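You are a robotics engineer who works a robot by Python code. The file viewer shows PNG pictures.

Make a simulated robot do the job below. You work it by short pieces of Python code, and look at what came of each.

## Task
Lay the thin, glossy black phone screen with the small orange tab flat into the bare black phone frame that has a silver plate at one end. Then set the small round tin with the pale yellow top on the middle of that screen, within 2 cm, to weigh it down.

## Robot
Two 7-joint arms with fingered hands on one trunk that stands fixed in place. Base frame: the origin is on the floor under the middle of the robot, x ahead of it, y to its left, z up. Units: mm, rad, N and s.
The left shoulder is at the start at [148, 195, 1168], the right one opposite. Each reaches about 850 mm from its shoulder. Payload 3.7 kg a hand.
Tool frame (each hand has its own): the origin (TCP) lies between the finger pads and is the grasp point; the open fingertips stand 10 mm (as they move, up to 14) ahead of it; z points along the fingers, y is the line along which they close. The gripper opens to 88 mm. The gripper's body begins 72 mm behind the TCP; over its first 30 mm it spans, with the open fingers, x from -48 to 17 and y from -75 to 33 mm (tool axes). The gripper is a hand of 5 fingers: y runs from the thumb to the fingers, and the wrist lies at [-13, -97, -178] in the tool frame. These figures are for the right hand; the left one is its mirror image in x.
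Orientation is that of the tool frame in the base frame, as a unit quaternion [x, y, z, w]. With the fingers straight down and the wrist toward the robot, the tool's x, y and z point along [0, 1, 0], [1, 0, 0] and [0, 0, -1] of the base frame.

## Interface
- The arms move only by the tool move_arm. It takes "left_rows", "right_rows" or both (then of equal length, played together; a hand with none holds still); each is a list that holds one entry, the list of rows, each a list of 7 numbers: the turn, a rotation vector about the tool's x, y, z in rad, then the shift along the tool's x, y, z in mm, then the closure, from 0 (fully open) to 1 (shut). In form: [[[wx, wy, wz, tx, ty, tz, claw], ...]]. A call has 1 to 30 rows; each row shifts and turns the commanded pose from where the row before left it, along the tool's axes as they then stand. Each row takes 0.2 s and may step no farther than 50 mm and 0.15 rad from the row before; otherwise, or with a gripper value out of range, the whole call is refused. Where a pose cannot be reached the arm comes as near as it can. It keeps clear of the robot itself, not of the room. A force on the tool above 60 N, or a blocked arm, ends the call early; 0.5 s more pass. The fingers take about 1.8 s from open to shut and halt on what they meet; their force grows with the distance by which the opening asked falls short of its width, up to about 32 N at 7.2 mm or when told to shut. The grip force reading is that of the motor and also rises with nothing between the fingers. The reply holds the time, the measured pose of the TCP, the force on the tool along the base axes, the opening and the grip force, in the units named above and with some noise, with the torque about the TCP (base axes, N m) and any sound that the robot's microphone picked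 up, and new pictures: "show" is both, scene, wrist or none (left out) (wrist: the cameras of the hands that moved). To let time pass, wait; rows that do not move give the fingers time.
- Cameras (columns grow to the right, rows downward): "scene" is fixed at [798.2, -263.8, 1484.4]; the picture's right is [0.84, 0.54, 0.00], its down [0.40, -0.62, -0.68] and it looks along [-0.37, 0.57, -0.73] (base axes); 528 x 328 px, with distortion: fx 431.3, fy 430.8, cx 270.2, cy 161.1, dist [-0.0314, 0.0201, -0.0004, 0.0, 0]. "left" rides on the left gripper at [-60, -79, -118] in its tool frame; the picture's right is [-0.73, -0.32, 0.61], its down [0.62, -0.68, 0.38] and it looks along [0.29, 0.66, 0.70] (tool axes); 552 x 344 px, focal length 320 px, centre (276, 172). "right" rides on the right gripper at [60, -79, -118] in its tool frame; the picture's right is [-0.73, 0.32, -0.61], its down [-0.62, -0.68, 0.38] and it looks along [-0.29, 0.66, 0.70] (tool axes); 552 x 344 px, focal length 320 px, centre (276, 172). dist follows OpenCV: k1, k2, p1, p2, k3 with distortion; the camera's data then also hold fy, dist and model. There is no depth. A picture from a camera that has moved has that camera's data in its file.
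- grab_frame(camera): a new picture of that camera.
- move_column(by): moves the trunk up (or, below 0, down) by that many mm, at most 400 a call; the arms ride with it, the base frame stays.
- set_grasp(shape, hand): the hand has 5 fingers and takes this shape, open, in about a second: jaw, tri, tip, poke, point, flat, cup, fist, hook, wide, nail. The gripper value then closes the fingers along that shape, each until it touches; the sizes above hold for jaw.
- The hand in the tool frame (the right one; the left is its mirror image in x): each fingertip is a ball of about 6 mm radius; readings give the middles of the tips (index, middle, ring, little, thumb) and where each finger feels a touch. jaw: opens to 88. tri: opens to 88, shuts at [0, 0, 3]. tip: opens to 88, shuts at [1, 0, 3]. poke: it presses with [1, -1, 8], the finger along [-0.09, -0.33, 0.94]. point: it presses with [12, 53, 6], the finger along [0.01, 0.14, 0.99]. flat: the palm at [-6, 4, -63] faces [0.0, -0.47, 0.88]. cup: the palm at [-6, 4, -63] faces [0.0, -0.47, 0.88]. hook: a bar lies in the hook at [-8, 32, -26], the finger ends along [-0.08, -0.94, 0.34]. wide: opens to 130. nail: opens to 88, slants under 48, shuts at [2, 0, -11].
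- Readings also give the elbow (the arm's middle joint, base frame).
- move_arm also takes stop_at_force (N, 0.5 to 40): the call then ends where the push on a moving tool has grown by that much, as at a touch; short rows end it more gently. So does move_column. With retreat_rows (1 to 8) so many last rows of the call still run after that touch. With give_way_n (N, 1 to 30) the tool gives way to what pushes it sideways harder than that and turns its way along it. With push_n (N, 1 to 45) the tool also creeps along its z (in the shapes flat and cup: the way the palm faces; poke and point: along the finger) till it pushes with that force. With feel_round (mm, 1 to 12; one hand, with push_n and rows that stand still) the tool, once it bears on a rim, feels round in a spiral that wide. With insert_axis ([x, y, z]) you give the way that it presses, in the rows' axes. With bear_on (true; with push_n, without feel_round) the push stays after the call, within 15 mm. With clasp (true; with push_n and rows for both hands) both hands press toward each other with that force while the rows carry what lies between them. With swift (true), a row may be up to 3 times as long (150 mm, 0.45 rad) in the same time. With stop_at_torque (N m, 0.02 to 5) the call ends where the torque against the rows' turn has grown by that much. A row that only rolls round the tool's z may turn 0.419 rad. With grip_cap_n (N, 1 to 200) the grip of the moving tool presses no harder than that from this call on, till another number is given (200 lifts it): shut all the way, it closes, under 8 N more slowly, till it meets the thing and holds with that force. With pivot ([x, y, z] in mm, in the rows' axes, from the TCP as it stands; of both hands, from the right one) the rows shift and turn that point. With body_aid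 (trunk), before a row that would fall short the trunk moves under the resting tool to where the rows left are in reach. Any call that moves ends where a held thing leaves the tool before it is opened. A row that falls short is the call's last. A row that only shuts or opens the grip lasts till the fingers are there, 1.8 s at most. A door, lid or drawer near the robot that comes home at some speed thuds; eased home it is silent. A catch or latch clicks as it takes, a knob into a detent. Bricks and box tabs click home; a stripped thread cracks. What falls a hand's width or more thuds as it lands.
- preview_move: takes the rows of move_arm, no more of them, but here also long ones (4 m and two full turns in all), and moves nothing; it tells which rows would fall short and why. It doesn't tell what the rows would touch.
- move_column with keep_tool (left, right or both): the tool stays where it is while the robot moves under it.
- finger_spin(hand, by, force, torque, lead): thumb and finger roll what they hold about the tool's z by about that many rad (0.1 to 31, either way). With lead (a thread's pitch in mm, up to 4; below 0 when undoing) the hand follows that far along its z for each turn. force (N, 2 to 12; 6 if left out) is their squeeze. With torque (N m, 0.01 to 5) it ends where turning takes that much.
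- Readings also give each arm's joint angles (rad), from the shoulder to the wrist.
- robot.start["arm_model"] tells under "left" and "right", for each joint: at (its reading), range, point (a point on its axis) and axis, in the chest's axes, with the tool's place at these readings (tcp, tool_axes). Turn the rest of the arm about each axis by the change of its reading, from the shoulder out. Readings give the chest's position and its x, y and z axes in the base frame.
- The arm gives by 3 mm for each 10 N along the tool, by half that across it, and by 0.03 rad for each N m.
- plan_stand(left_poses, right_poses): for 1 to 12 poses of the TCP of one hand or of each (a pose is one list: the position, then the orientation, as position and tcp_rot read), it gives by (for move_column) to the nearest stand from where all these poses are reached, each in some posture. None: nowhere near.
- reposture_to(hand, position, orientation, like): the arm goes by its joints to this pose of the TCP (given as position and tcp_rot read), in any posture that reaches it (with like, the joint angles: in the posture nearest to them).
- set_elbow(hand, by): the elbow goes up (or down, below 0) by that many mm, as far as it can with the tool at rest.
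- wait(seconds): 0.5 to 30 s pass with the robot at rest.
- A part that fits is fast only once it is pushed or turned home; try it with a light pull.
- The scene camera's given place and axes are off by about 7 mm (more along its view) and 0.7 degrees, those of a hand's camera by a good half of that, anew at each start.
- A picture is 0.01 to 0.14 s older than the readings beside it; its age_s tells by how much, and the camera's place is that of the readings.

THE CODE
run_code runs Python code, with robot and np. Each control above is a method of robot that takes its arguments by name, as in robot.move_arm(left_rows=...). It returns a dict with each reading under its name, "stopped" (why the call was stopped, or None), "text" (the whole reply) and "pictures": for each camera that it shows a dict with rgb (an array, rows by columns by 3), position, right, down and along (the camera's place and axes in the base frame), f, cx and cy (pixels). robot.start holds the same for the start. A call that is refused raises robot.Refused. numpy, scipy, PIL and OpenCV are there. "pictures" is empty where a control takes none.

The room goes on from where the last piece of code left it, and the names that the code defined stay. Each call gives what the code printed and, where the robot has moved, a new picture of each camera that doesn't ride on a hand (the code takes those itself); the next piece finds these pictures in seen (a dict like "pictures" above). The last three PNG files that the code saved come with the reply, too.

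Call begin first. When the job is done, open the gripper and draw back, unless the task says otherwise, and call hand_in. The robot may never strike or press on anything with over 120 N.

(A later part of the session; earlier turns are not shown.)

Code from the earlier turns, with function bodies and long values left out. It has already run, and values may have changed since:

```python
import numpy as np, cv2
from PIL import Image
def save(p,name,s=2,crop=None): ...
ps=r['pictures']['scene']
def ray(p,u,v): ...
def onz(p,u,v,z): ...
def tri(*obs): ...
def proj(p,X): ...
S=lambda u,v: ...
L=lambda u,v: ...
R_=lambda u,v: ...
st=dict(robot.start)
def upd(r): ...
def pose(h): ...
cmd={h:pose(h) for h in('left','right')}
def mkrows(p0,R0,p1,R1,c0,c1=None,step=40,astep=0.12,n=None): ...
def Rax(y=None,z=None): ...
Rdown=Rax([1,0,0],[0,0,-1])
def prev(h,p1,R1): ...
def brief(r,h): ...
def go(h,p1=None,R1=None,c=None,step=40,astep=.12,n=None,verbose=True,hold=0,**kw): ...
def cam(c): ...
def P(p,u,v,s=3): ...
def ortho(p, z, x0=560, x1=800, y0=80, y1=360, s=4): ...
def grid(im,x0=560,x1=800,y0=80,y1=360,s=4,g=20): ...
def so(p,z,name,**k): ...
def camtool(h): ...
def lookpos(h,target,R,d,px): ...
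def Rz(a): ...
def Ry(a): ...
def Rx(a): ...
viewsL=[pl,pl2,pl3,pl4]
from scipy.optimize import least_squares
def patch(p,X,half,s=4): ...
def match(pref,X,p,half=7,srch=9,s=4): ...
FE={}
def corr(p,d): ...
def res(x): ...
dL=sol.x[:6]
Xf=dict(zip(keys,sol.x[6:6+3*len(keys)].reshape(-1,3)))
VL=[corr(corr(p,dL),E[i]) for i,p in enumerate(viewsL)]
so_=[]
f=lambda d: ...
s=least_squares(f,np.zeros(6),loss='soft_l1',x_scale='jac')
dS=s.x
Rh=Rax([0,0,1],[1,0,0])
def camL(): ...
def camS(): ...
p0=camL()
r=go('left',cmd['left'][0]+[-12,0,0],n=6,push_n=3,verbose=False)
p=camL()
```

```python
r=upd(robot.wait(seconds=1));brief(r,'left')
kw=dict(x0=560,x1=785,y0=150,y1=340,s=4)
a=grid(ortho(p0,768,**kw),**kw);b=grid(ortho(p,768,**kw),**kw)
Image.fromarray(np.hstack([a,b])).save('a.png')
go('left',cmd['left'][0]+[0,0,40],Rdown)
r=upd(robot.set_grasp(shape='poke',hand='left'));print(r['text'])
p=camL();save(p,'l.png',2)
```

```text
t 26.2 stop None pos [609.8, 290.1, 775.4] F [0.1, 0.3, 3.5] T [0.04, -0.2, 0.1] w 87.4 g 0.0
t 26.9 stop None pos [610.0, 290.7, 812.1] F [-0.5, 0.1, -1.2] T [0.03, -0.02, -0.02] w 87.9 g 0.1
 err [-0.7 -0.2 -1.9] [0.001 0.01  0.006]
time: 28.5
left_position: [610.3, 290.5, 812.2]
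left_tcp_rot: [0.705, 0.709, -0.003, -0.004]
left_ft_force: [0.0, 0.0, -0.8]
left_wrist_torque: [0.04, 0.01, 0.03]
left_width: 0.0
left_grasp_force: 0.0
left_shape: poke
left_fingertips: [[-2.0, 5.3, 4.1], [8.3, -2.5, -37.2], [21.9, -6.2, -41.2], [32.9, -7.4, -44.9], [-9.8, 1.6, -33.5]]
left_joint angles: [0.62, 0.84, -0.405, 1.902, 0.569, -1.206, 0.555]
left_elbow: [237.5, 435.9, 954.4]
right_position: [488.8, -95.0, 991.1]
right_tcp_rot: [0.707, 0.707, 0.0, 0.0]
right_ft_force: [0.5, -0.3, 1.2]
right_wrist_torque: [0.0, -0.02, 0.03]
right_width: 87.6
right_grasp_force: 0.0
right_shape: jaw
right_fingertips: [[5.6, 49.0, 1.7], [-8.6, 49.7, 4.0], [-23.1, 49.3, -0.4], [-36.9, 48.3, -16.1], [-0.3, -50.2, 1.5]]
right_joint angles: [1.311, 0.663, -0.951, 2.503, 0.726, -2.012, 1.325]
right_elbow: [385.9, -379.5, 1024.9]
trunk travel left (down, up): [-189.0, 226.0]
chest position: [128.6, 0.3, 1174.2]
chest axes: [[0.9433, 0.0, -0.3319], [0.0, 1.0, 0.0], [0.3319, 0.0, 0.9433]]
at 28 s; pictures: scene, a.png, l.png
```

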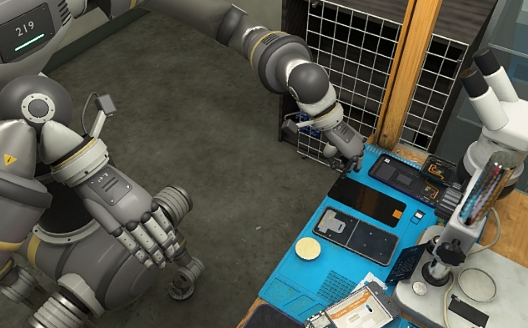

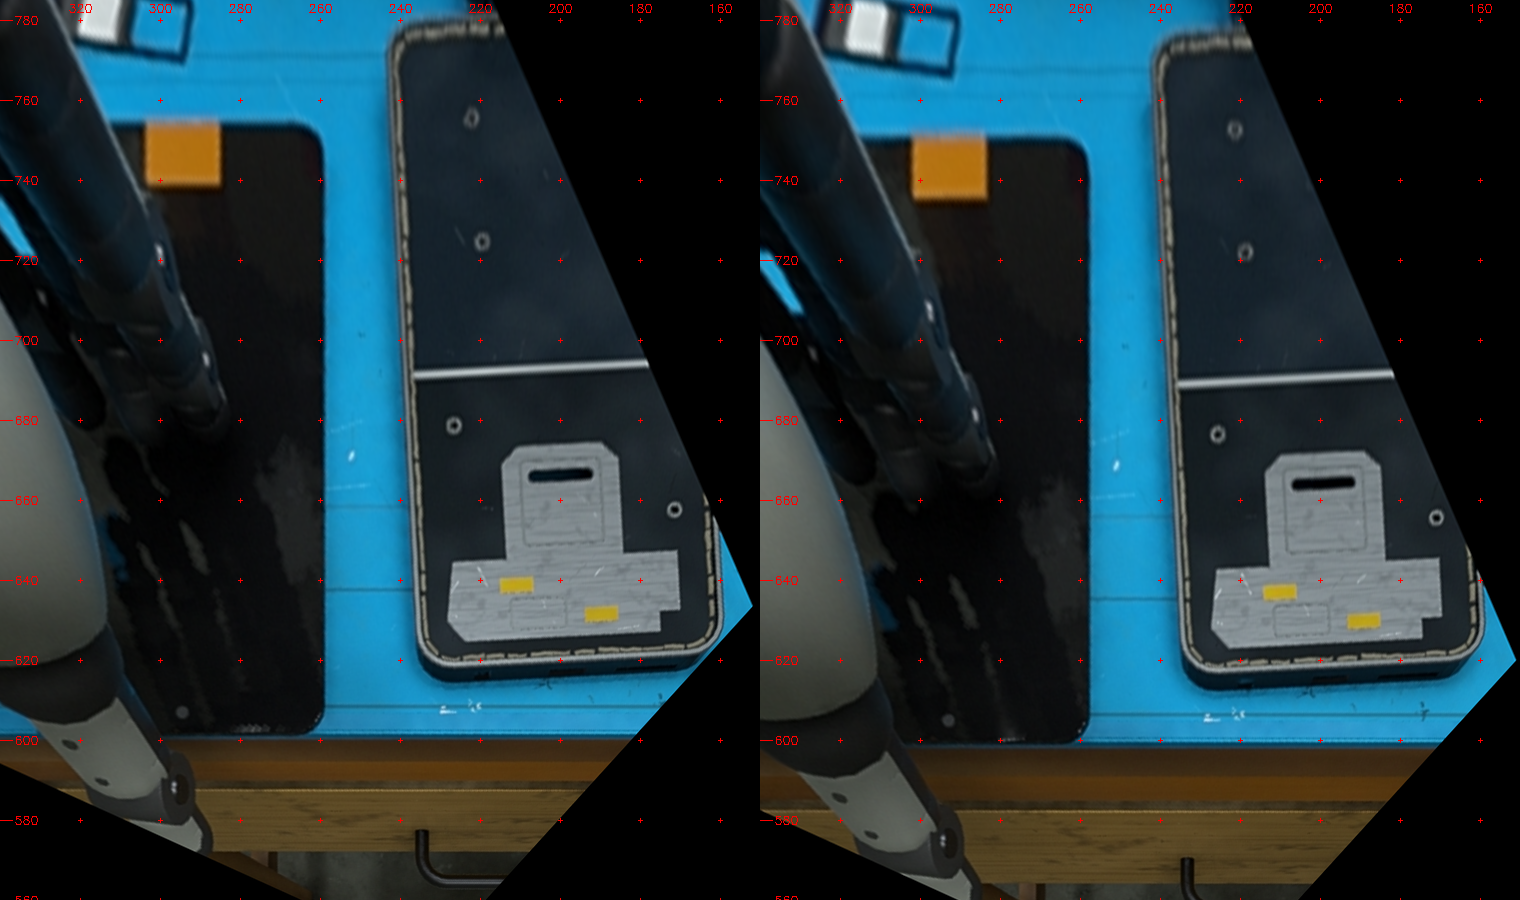

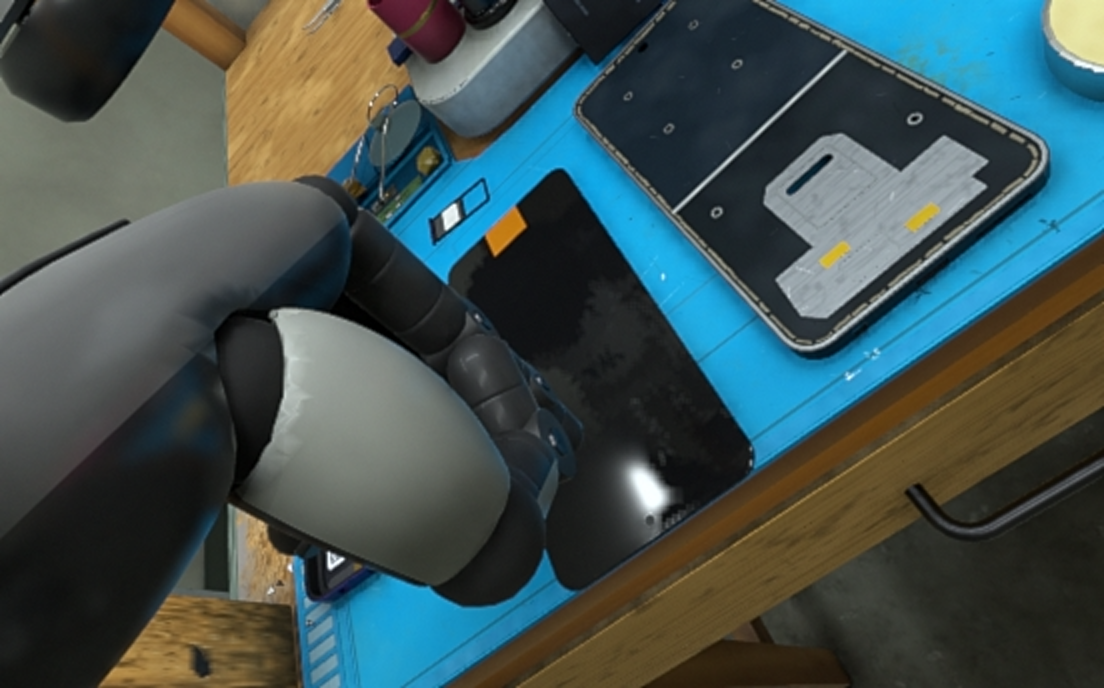

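```python
def tipw(h,i=0):
    p,R=pose(h);return p+R.apply(st[h+'_fingertips'][i])
Rp=Ry(-25)*Rdown
tip=np.array(st['left_fingertips'][0])
def tcp_for(tipW,R,tip=tip):return np.array(tipW,float)-R.apply(tip)
go('left',tcp_for([650,293,815],Rp),Rp)
go('left',tcp_for([761,293,795],Rp),Rp,step=25,hold=2)
print(tipw('left'),st['left_fingertips'])
p=camL();save(p,'l.png',2);save(camS(),'s.png',4,(260,80,528,300))
```

```text
t 29.9 stop None pos [643.0, 293.8, 814.4] F [-0.2, 0.1, -0.6] T [-0.02, 0.01, 0.0] w 0.0 g 0.1
 err [-0.5 -1.2 -2.1] [-0.004  0.004 -0.002]
t 31.4 stop None pos [752.9, 294.7, 792.7] F [-0.4, -0.3, 0.3] T [0.02, 0.01, 0.0] w 0.0 g 0.0
 err [-1.6 -0.3 -3.8] [-0.001  0.007 -0.   ]
[753.93929037 293.39654721 790.42824157] [[-1.3, 0.0, 2.5], [8.4, -2.3, -38.7], [20.9, -6.0, -46.5], [30.7, -6.7, -52.5], [-4.5, -2.5, -33.8]]
at 31 s; pictures: scene, l.png, s.png
```

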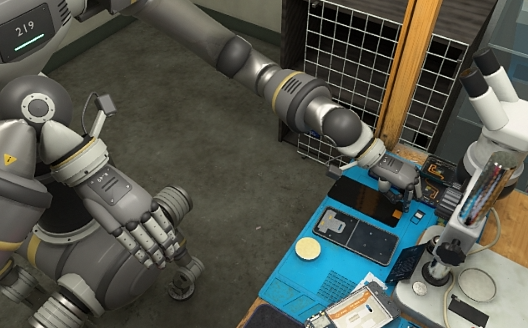

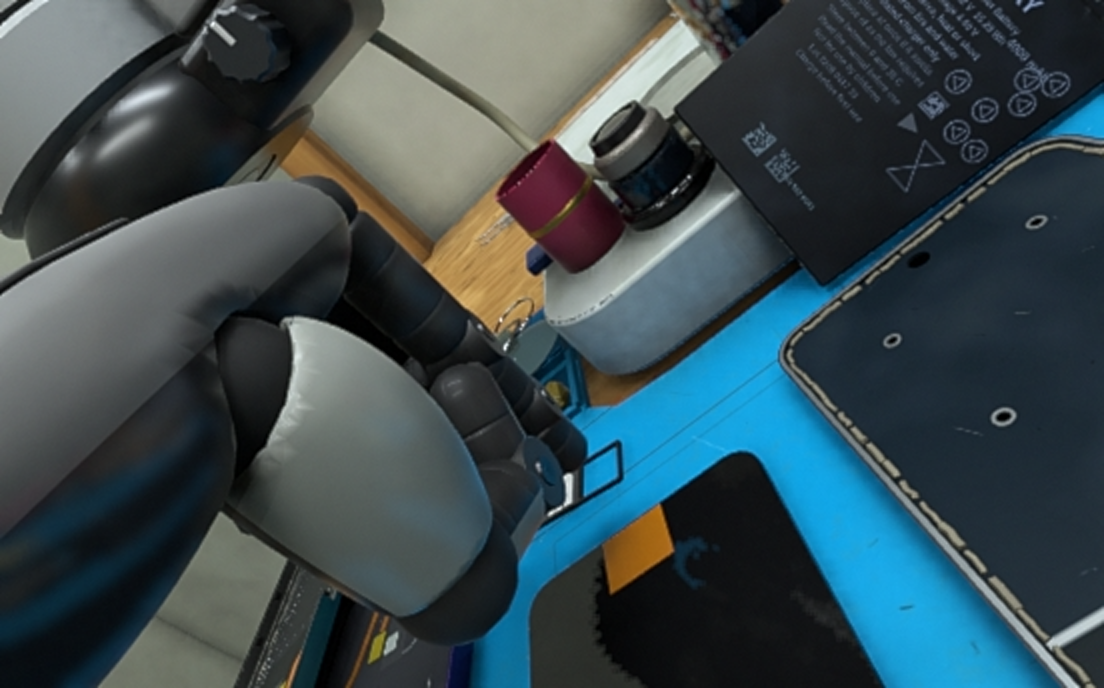

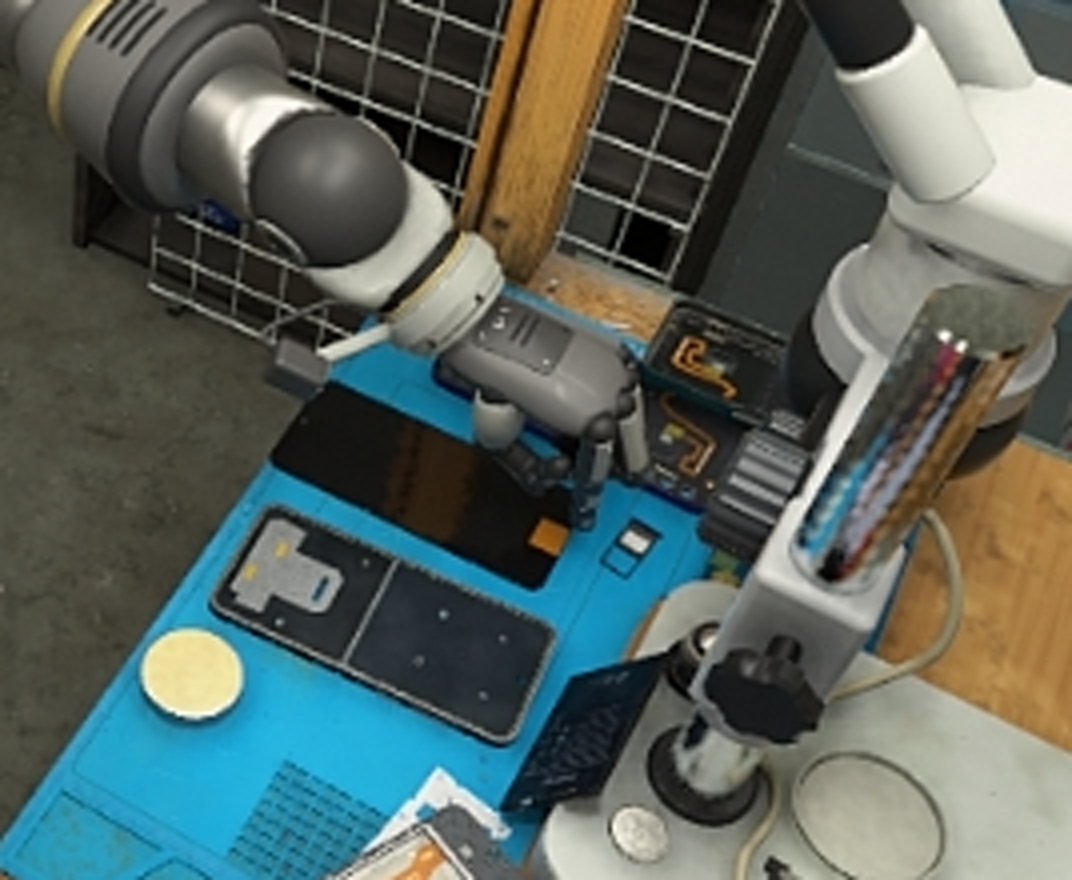

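```python
def refine(p,ks=None,half=None,srch=6,thr=.75,verbose=True):
    # refine the camera pose on known features
    O=[]
    for k,(pr_,X,hf) in FE.items():
        if ks and k not in ks:continue
        ref=VL[[id(v) for v in viewsL].index(id(pr_))]
        m=match(ref,Xf[k],p,hf,srch)
        if m and m[1]>thr:O.append((k,Xf[k],m[0]))
    if verbose:print([(k,(onz(p,*uv,X[2])-X)[:2].round(1).tolist()) for k,X,uv in O])
    f=lambda d:np.r_[np.ravel([(proj(corr(p,d),X)[0]-uv)/.25 for k,X,uv in O]),d[:3]/.005,d[3:]/2]
    s=least_squares(f,np.zeros(6),loss='soft_l1',x_scale='jac');q=corr(p,s.x)
    if verbose:print(' dpos',(q['position']-p['position']).round(1),'rot',s.x[:3].round(4),'res',np.abs(s.fun[:-6]).max().round(1) if O else None)
    return q
q=refine(p)
def rel(h,d,**k):return go(h,cmd[h][0]+np.array(d,float),**k)
rel('left',[7.5,0,-8],n=3,hold=2)
print(tipw('left'))
r=rel('left',[0,0,-18],n=14,stop_at_force=2,verbose=False);brief(r,'left');print(r.get('left_touch'),tipw('left'))
p=camL();save(p,'l.png',2)
```

```text
[('tab', [-0.8, -0.6])]
 dpos [0.2 0.3 0.4] rot [ 0.0002 -0.0005  0.0001] res 0.0
t 32.5 stop None pos [759.8, 294.3, 787.1] F [0.8, 0.0, 0.3] T [0.0, -0.02, 0.01] w 0.0 g 0.1
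 err [-2.2 -0.7 -1.4] [-0.001  0.007 -0.   ]
[760.83929037 292.99654721 784.82824157]
t 35.9 stop stopped in row 14 (left hand): the force on the tool changed by as much as was asked; the commanded pose now lies on the row's line, as far along as the tool got pos [760.4, 294.7, 771.1] F [-0.7, -0.2, 0.8] T [0.0, 0.04, 0.02] w 0.0 g 0.0
[[-1.8, -1.3, 6.7], None, None, None, None] [761.43929037 293.39654721 768.82824157]
at 36 s; pictures: scene, l.png
```

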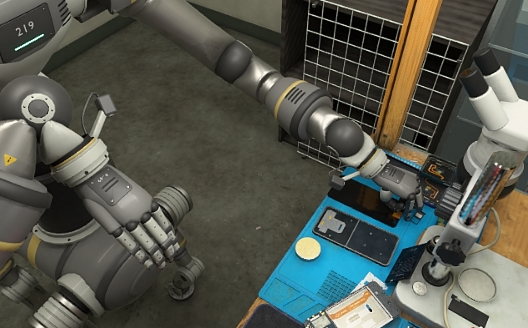

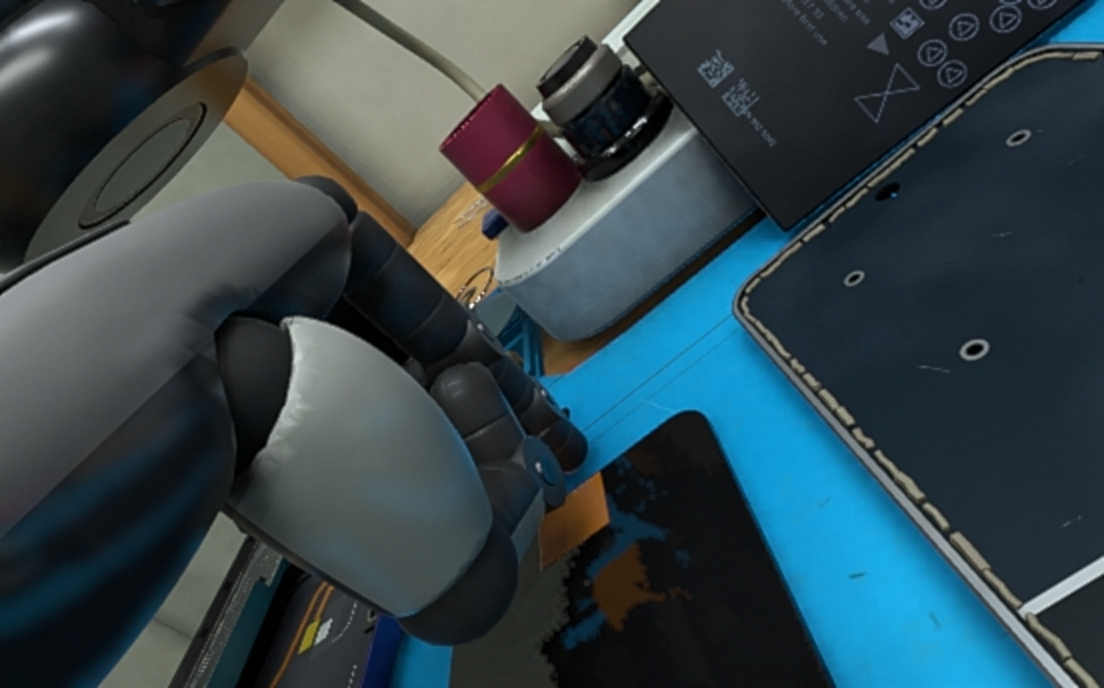

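```python
r=go('left',cmd['left'][0]+[-16,0,0],n=10,push_n=2,verbose=False);brief(r,'left');print(r.get('left_touch'),tipw('left'))
p=camL();save(p,'l.png',2);s=camS();so(s,768,'a.png',x0=540,x1=790,y0=150,y1=350,s=3)
```

```text
t 38.4 stop None pos [745.4, 294.4, 770.6] F [1.2, -0.5, 3.3] T [-0.07, -0.04, -0.02] w 0.0 g 0.0
[[-4.2, 0.9, 7.1], None, None, None, None] [746.46374852 291.99494206 769.00496539]
at 38 s; pictures: scene, l.png, a.png
```

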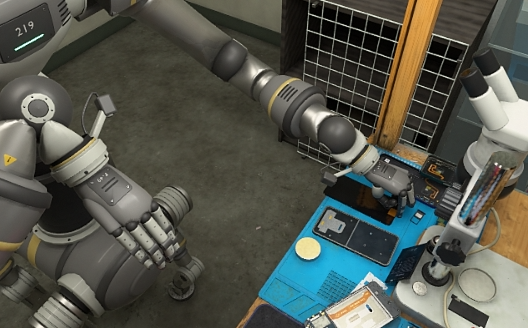

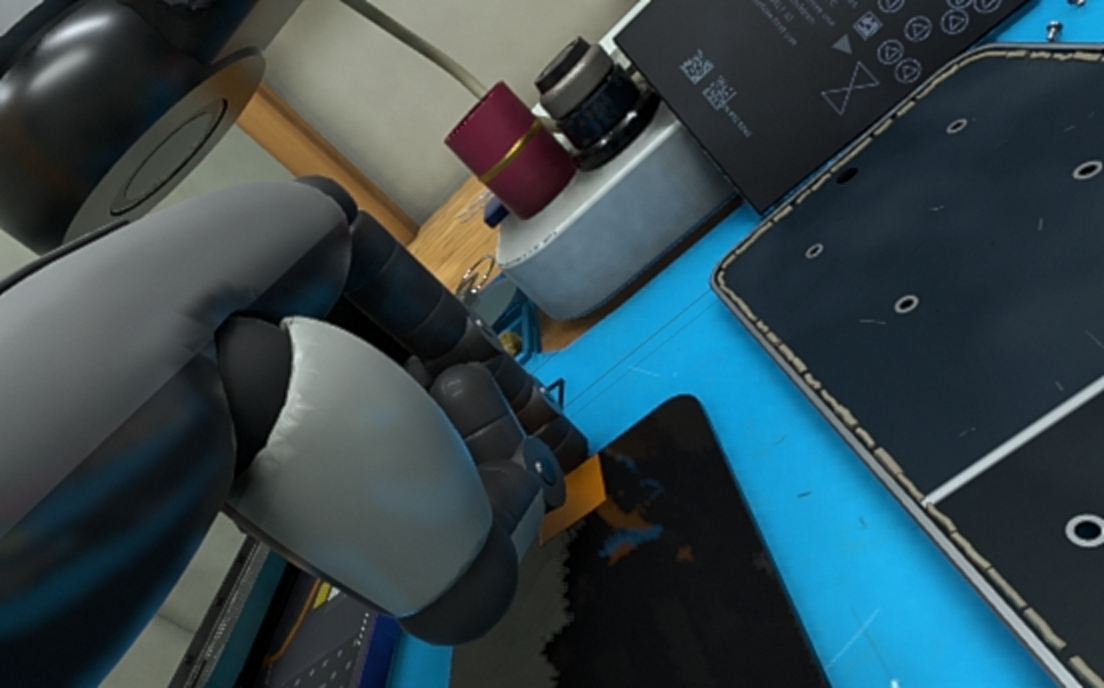

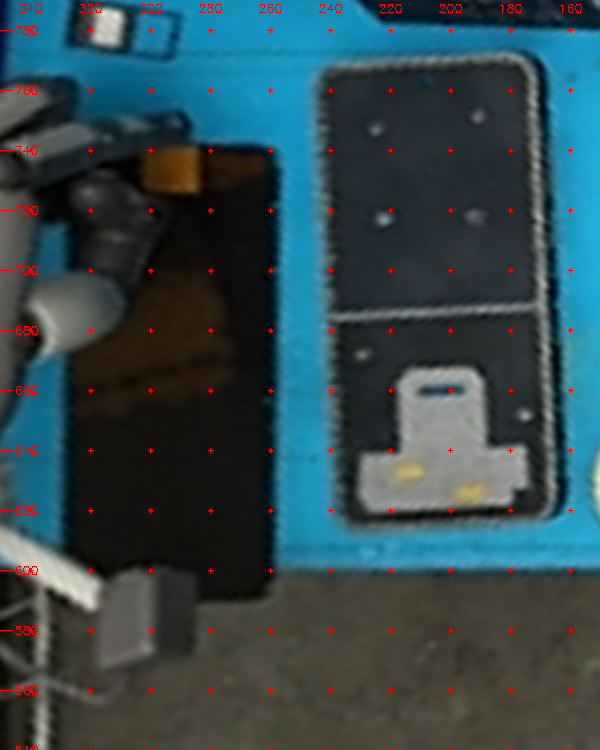

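```python
r=go('left',cmd['left'][0]+[-23,0,0],n=14,push_n=2,verbose=False);brief(r,'left');print(r.get('left_touch'),tipw('left'))
rel('left',[3,0,10],n=2)
rel('left',[-20,0,50])
go('left',[570,290,880],Rdown)
upd(robot.set_grasp(shape='jaw',hand='left'));upd(robot.wait(seconds=1))
p=camL();q=refine(p);so(q,767.5,'b.png',x0=540,x1=790,y0=150,y1=350,s=4);s=camS();so(s,768,'a.png',x0=540,x1=790,y0=150,y1=350,s=4)
```

```text
t 41.7 stop None pos [721.1, 294.4, 770.2] F [1.6, -0.7, 3.3] T [-0.01, 0.0, -0.03] w 0.0 g 0.0
[[-2.5, 1.1, 8.6], None, None, None, None] [723.30680437 292.38497724 768.25071866]
t 42.5 stop None pos [724.5, 293.4, 779.0] F [0.4, 0.1, 0.1] T [-0.01, 0.01, 0.01] w 0.0 g 0.1
 err [ 0.4 -1.  -1.2] [0.002 0.003 0.003]
t 43.3 stop None pos [703.8, 295.3, 828.7] F [0.4, -0.2, -0.2] T [0.0, 0.01, 0.0] w 0.0 g 0.0
 err [-0.3  0.9 -1.5] [0.002 0.003 0.003]
t 44.6 stop None pos [572.2, 289.9, 879.1] F [-1.0, -0.3, 0.1] T [-0.01, -0.01, 0.01] w 0.0 g 0.0
 err [ 2.2 -0.1 -0.9] [0.007 0.001 0.003]
[('y1', [-0.1, 0.7]), ('y2', [-0.0, 0.6]), ('s1', [-0.3, 0.6]), ('s2', [-0.1, 0.7]), ('s3', [-0.6, 0.6]), ('s4', [-0.5, 0.6]), ('s5', [-0.7, 0.8]), ('s6', [-0.3, 0.9]), ('slot', [-0.2, 0.7]), ('sim', [-1.1, 0.2]), ('md', [0.0, 0.5]), ('grid', [0.1, 0.8]), ('plate', [-0.4, 0.8]), ('dot', [-0.0, 0.4])]
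 dpos [-0.6 -0.8  0.5] rot [ 0.0009 -0.0018  0.0013] res 1.0
at 47 s; pictures: scene, b.png, a.png
```

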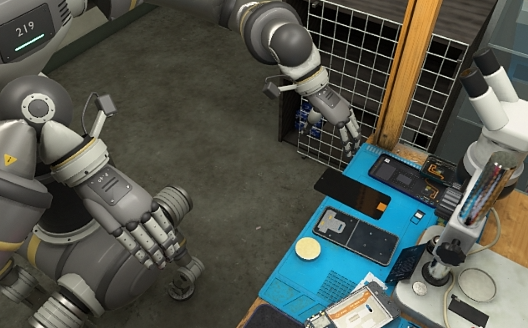

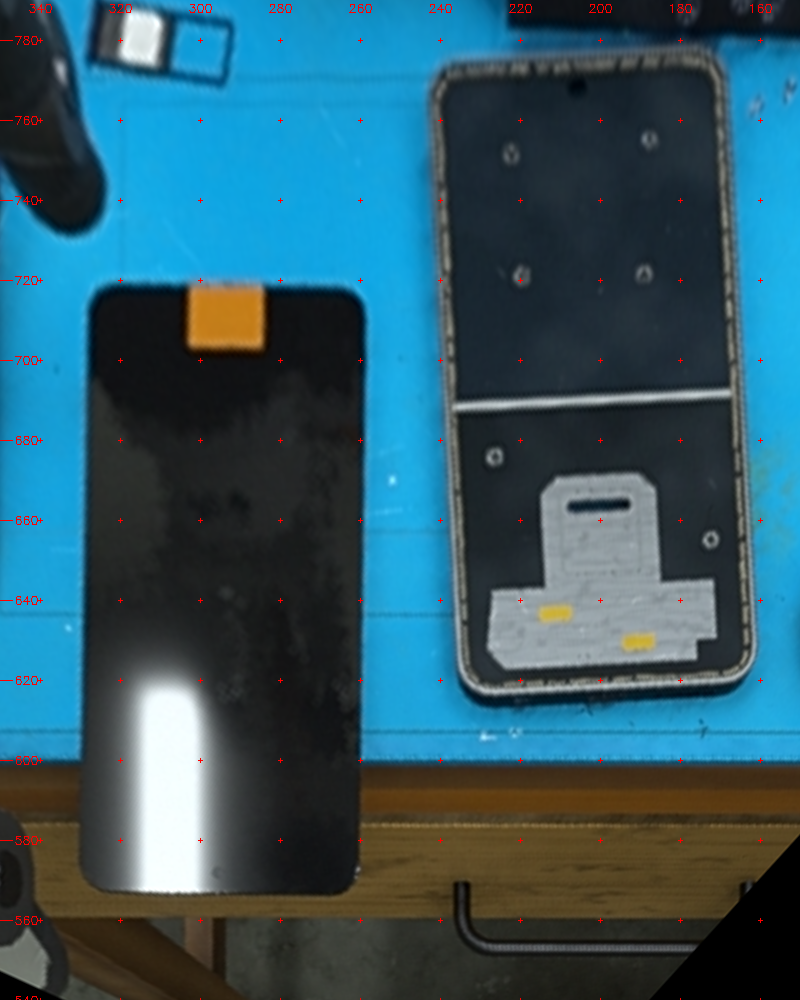

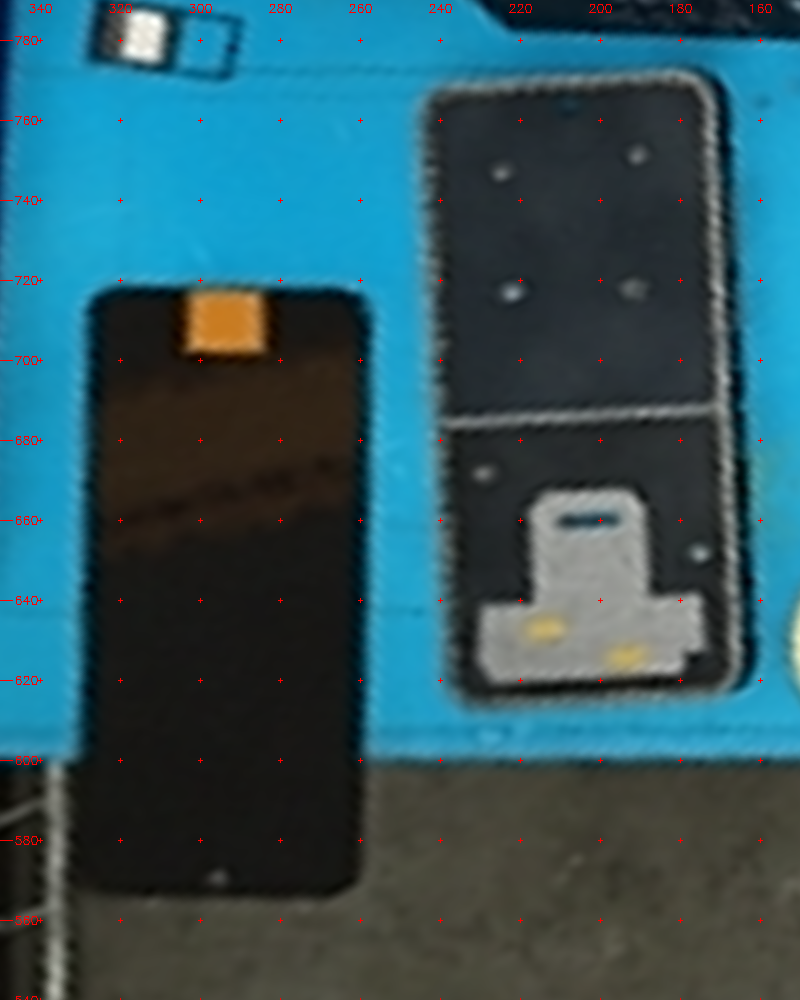

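```python
go('left',[490,295,870],Rdown)
r=upd(robot.set_grasp(shape='tri',hand='left'));print(r['left_fingertips'])
prev('left',[500,295,790],Rh)
r=go('left',[500,295,790],Rh,astep=.1);print(r['left_joint angles'],r['left_elbow'])
r=go('left',[530,295,766],Rh,c=.6,hold=4);print(r['left_fingertips'])
p=camL();save(p,'l.png',2)
```

```text
t 50.5 stop None pos [490.8, 294.4, 871.0] F [0.9, 0.2, -1.4] T [-0.02, -0.01, 0.0] w 82.1 g 0.0
 err [ 0.8 -0.6  1. ] [0.006 0.    0.003]
[[-6.7, 48.9, 2.6], [7.4, 50.5, 4.4], [20.8, -5.7, -41.9], [31.4, -7.9, -47.0], [0.7, -50.6, 0.6]]
every row is in reach
left fingertips at the last pose, as now bent (base frame): [[502.0, 287.0, 839.0], [504.0, 302.0, 840.0], [456.0, 315.0, 784.0], [453.0, 325.0, 782.0], [501.0, 295.0, 739.0]]
t 55.1 stop None pos [499.1, 295.1, 789.3] F [0.1, -0.2, 0.1] T [0.02, 0.0, -0.01] w 85.7 g 0.2
 err [-0.9  0.1 -0.7] [ 0.003 -0.001  0.009]
[0.01, 0.031, 0.302, 1.457, -0.155, 1.107, 0.332] [67.8, 210.3, 844.9]
t 56.6 stop None pos [529.8, 295.8, 765.3] F [-0.5, 0.1, 0.7] T [0.02, 0.03, -0.02] w 32.6 g 0.2
 err [-0.2  0.8 -0.7] [0.    0.    0.008]
[[-7.6, 19.7, 2.3], [8.0, 20.9, 3.2], [21.2, -5.8, -47.3], [29.1, -7.0, -52.5], [0.5, -20.3, 2.3]]
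at 57 s; pictures: scene, l.png
```

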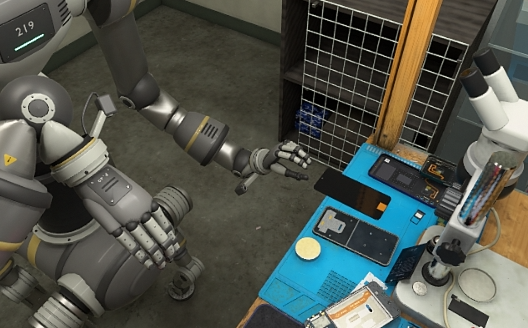

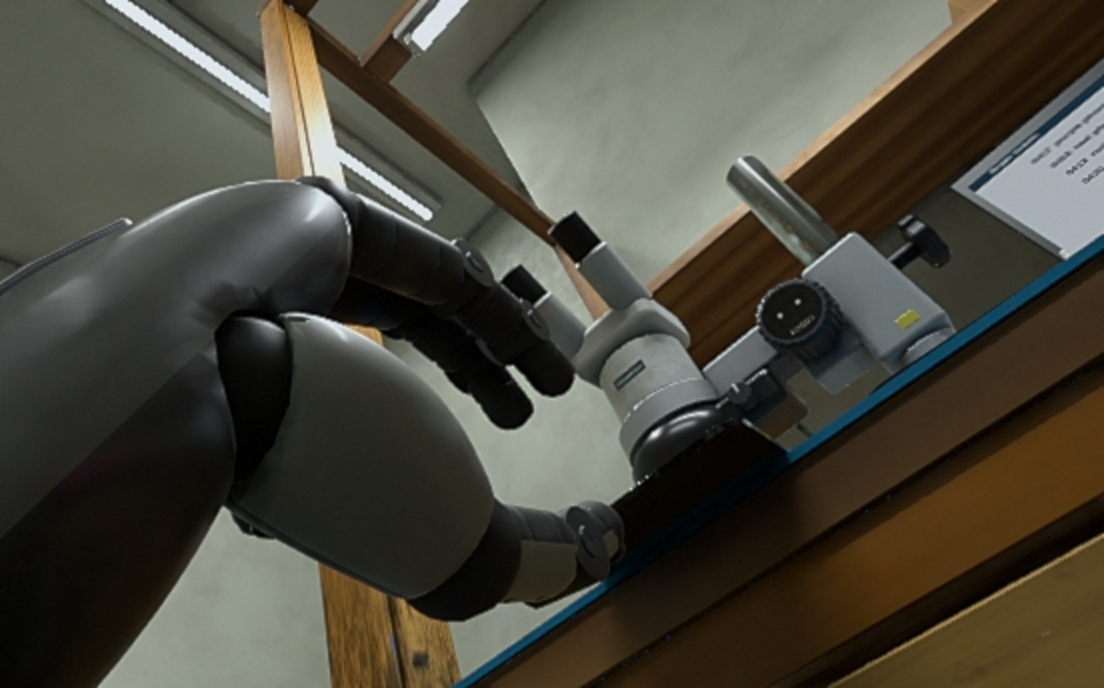

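```python
s=camS()
print('knob',tri((s,450,255),(p,461,120)),'coltop',tri((s,503,158),(p,370,82)))
viewsR=[]
for pp,R in [([570,40,930],Rz(15)*Rdown),([600,70,900],Rz(55)*Ry(-10)*Rdown),([640,110,900],Rz(30)*Ry(15)*Rdown),([630,110,880],Rz(70)*Ry(5)*Rdown)]:
    print('wrist',(pp+R.apply([-13,-97,-178])).round())
    r=go('right',pp,R);upd(robot.wait(seconds=.6))
    viewsR.append(cam('right'))
im=np.vstack([np.hstack([viewsR[0]['rgb'],viewsR[1]['rgb']]),np.hstack([viewsR[2]['rgb'],viewsR[3]['rgb']])])
Image.fromarray(im).save('m.png')
```

```text
knob (array([849. , 136.8, 932.9]), [1.0, 1.0]) coltop (array([ 848.8,  182.3, 1098. ]), [1.0, 1.0])
wrist [ 480.    2. 1108.]
t 58.1 stop None pos [568.4, 41.2, 930.0] F [0.1, 0.9, 0.0] T [0.0, 0.01, -0.01] w 87.7 g 0.0
 err [-1.6  1.2  0. ] [-0.004 -0.005 -0.001]
wrist [ 538.  -41. 1058.]
t 60.3 stop None pos [599.8, 70.6, 899.3] F [0.1, 0.0, -0.2] T [0.0, 0.01, -0.01] w 87.7 g 0.1
 err [-0.2  0.6 -0.7] [0.001 0.004 0.004]
wrist [ 605.   75. 1097.]
t 62.7 stop None pos [640.1, 110.8, 900.1] F [0.2, 0.4, 0.0] T [0.03, 0.0, -0.03] w 87.7 g 0.1
 err [0.1 0.8 0.1] [ 0.    -0.003 -0.003]
wrist [ 614.   29. 1066.]
t 64.9 stop None pos [630.0, 110.2, 879.8] F [-0.2, 0.4, -0.2] T [-0.01, -0.01, -0.05] w 87.7 g 0.1
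 err [ 0.   0.2 -0.2] [ 0.003 -0.004  0.003]
at 66 s; pictures: scene, m.png
```

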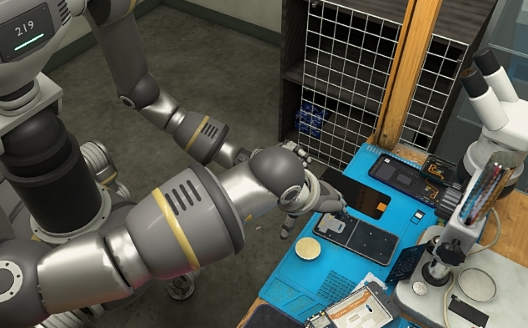

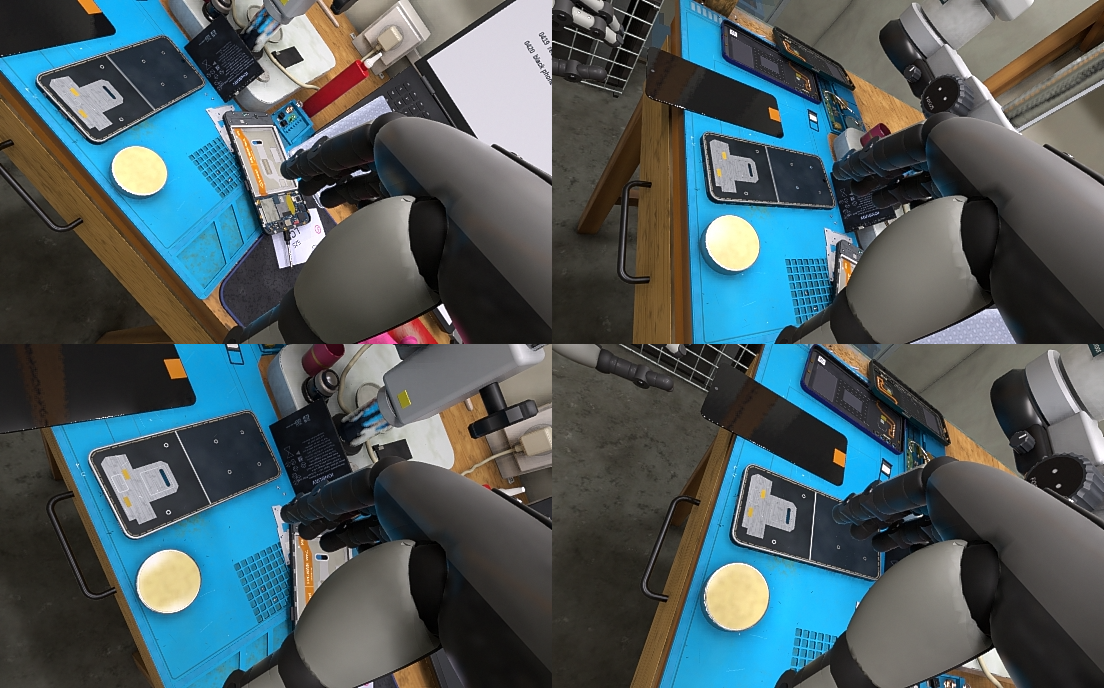

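```python
REF={k:(VL[[id(v) for v in viewsL].index(id(pr_))],hf) for k,(pr_,X,hf) in FE.items() if k!='tab'}
FE.pop('tab')
OR=[]
for i,p in enumerate(viewsR):
    l=[]
    for k,(ref,hf) in REF.items():
        m=match(ref,Xf[k],p,hf,12 if k!='grid' else 3.2)
        if m and m[1]>.75 and k not in('grid','y1','y2'):OR.append((i,k,m[0]));l.append((k,(onz(p,*m[0],Xf[k][2])-Xf[k])[:2].round(1).tolist()))
    print(l)
def f(x):
    d=x[:6];e=x[6:].reshape(-1,6)
    return np.r_[np.ravel([(proj(corr(corr(viewsR[i],d),e[i]),Xf[k])[0]-uv)/.25 for i,k,uv in OR]),d[:3]/.01,d[3:]/5,(e[:,:3]/.001).ravel(),(e[:,3:]/.5).ravel()]
s=least_squares(f,np.zeros(30),loss='soft_l1',x_scale='jac');dR=s.x[:6];print(dR,s.x[6:].reshape(-1,6).round(4),np.median(np.abs(s.fun[:2*len(OR)])))
def camR():return corr(cam('right'),dR)
Ro=Rz(70)*Ry(-12)*Rdown
go('right',[590,130,870],Ro);upd(robot.wait(seconds=.6))
p=camR();q=refine(p);save(q,'r.png',2)
```

```text
[('s1', [-9.8, -0.2]), ('s2', [-10.2, -0.5]), ('s3', [-10.0, -0.8]), ('s4', [-10.1, -0.9]), ('s5', [-9.7, -0.4]), ('s6', [-9.7, -1.0]), ('slot', [-10.0, -0.4]), ('tin', [-10.3, -0.6]), ('md', [-9.9, -0.1]), ('plate', [-10.2, -0.8]), ('dot', [-9.4, -0.1])]
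[('s1', [-8.2, -7.6]), ('s2', [-8.5, -7.4]), ('s3', [-9.3, -8.0]), ('s4', [-8.9, -7.9]), ('s5', [-9.3, -8.1]), ('s6', [-8.7, -8.0]), ('slot', [-8.5, -7.6]), ('tin', [-8.2, -7.2]), ('sim', [-9.4, -8.4]), ('md', [-8.0, -7.3]), ('plate', [-9.1, -7.7]), ('dot', [-8.1, -7.7])]
[('s1', [-8.0, -0.6]), ('s2', [-8.6, -1.7]), ('s3', [-7.5, -1.2]), ('s4', [-7.6, -1.8]), ('s5', [-6.8, -1.4]), ('slot', [-8.3, -1.4]), ('tin', [-9.4, -2.6]), ('md', [-9.5, -0.9]), ('dot', [-7.9, -0.5])]
[('s1', [-4.3, -6.7]), ('s2', [-4.6, -7.5]), ('s4', [-4.0, -7.4]), ('s6', [-3.4, -7.6]), ('slot', [-4.4, -7.1]), ('tin', [-4.9, -7.8]), ('sim', [-3.6, -6.2]), ('md', [-4.9, -6.9]), ('dot', [-4.0, -6.7])]
[ 1.59871451e-03  2.45116991e-03 -3.41059078e-03  3.56010335e+00
 -4.79141390e+00  8.21892003e+00] [[ 7.000e-04 -1.000e-04 -0.000e+00  3.290e-02 -5.774e-01 -2.013e-01]
 [-0.000e+00  3.000e-04  1.000e-04  2.200e-03 -3.900e-03 -2.333e-01]
 [-1.000e-04  2.000e-04 -5.000e-04  2.080e-01  1.417e-01  7.634e-01]
 [-5.000e-04 -4.000e-04  3.000e-04 -2.158e-01  2.328e-01  2.280e-02]] 0.34601481566113534
t 66.5 stop None pos [589.4, 130.0, 870.1] F [0.7, -0.4, -0.2] T [-0.02, 0.01, 0.02] w 87.7 g 0.1
 err [-0.6  0.   0.1] [ 0.001  0.002 -0.002]
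[('y1', [1.1, 0.5]), ('y2', [1.2, 0.4]), ('s1', [1.2, 0.7]), ('s2', [1.1, 0.3]), ('s3', [1.0, 0.5]), ('s4', [1.2, 0.4]), ('s5', [1.6, 0.8]), ('slot', [1.2, 0.4]), ('md', [1.1, 0.3]), ('dot', [1.3, 0.8])]
 dpos [-1.   0.5  0. ] rot [-0.0027 -0.0003 -0.0001] res 1.0
at 67 s; pictures: scene, r.png
```

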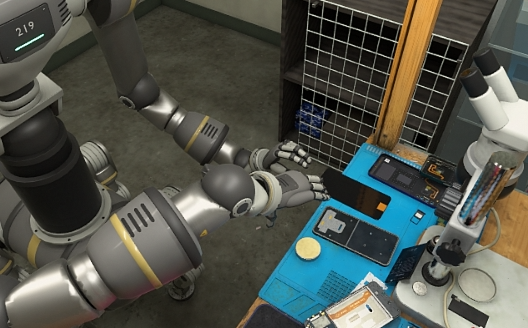

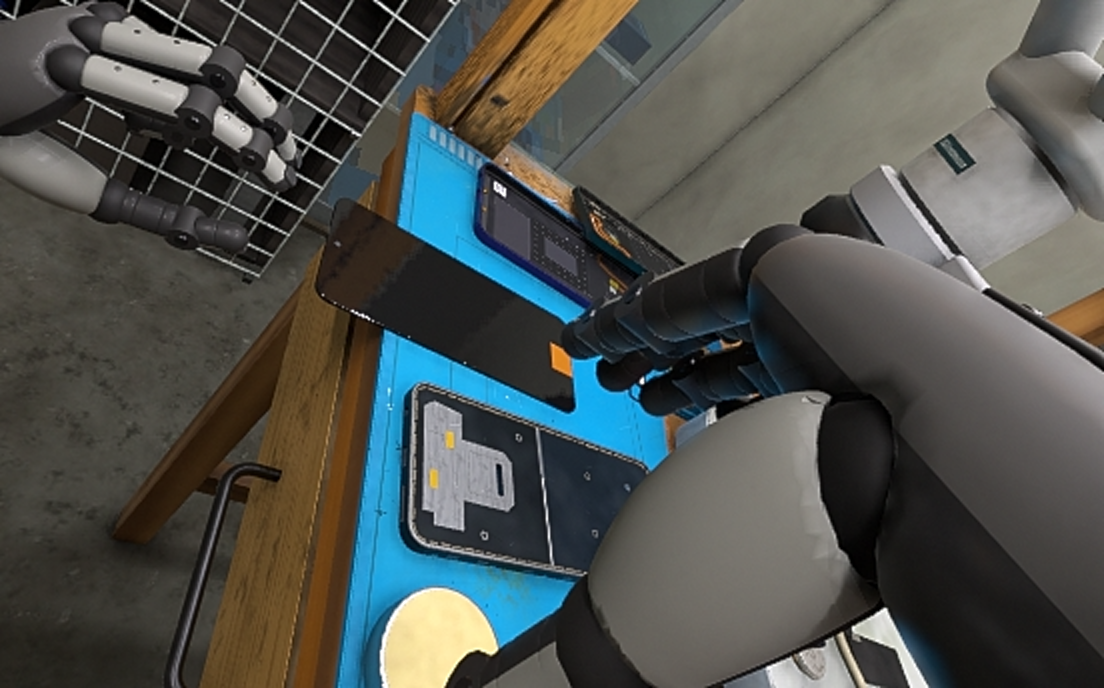

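```python
def rrect(c,yaw,Lx,Wy,r,z,n=8):
    pts=[]
    for sx,sy,a0 in[(1,1,0),(-1,1,90),(-1,-1,180),(1,-1,270)]:
        for a in np.radians(a0+np.linspace(0,90,n)):
            pts.append([sx*(Lx/2-r)+r*np.cos(a),sy*(Wy/2-r)+r*np.sin(a),0])
    return Rz(yaw).apply(np.array(pts))+[c[0],c[1],z]
def overlay(p,name,polys=(),balls=(),s=4,crop=None):
    h,w=p['rgb'].shape[:2];crop=crop or(0,0,w,h)
    im=cv2.resize(p['rgb'][crop[1]:crop[3],crop[0]:crop[2]],None,fx=s,fy=s,interpolation=cv2.INTER_CUBIC)
    T=lambda X:(proj(p,X)-crop[:2]+.5)*s-.5
    for P_ in polys:cv2.polylines(im,[np.round(T(P_)).astype(np.int32)],True,(0,255,0),1)
    for b in balls:
        d=(b-p['position'])@p['along'];cv2.circle(im,tuple(np.round(T(b)[0]).astype(int).tolist()),int(6/d*p['f']*s),(255,0,0),1)
    Image.fromarray(im).save(name)
Rg=Rz(-0.7)*Rh
go('left',[558,295,765],Rg,step=10,hold=2);upd(robot.wait(seconds=.5))
scr=rrect([642.8,294.3],-.7,151.2,69.4,6,767.6)
balls=[tipw('left',i) for i in(0,1,4)];print(balls)
q=refine(camR(),verbose=False);overlay(q,'r.png',[scr],balls,5,(40,20,320,220))
overlay(camL(),'l.png',[scr,np.array([[600,150,766],[600,400,766]])],balls,5,(220,130,460,344))
```

```text
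t 68.4 stop None pos [558.6, 294.9, 764.0] F [-0.1, 0.1, -0.2] T [-0.01, 0.01, 0.01] w 34.1 g 0.0
 err [ 0.6 -0.1 -1. ] [ 0.001 -0.001  0.001]
[array([560.20291759, 288.15755766, 787.19503272]), array([561.26357126, 302.74697157, 787.01059997]), array([561.32325113, 294.79347403, 739.60270701])]
at 69 s; pictures: scene, r.png, l.png
```

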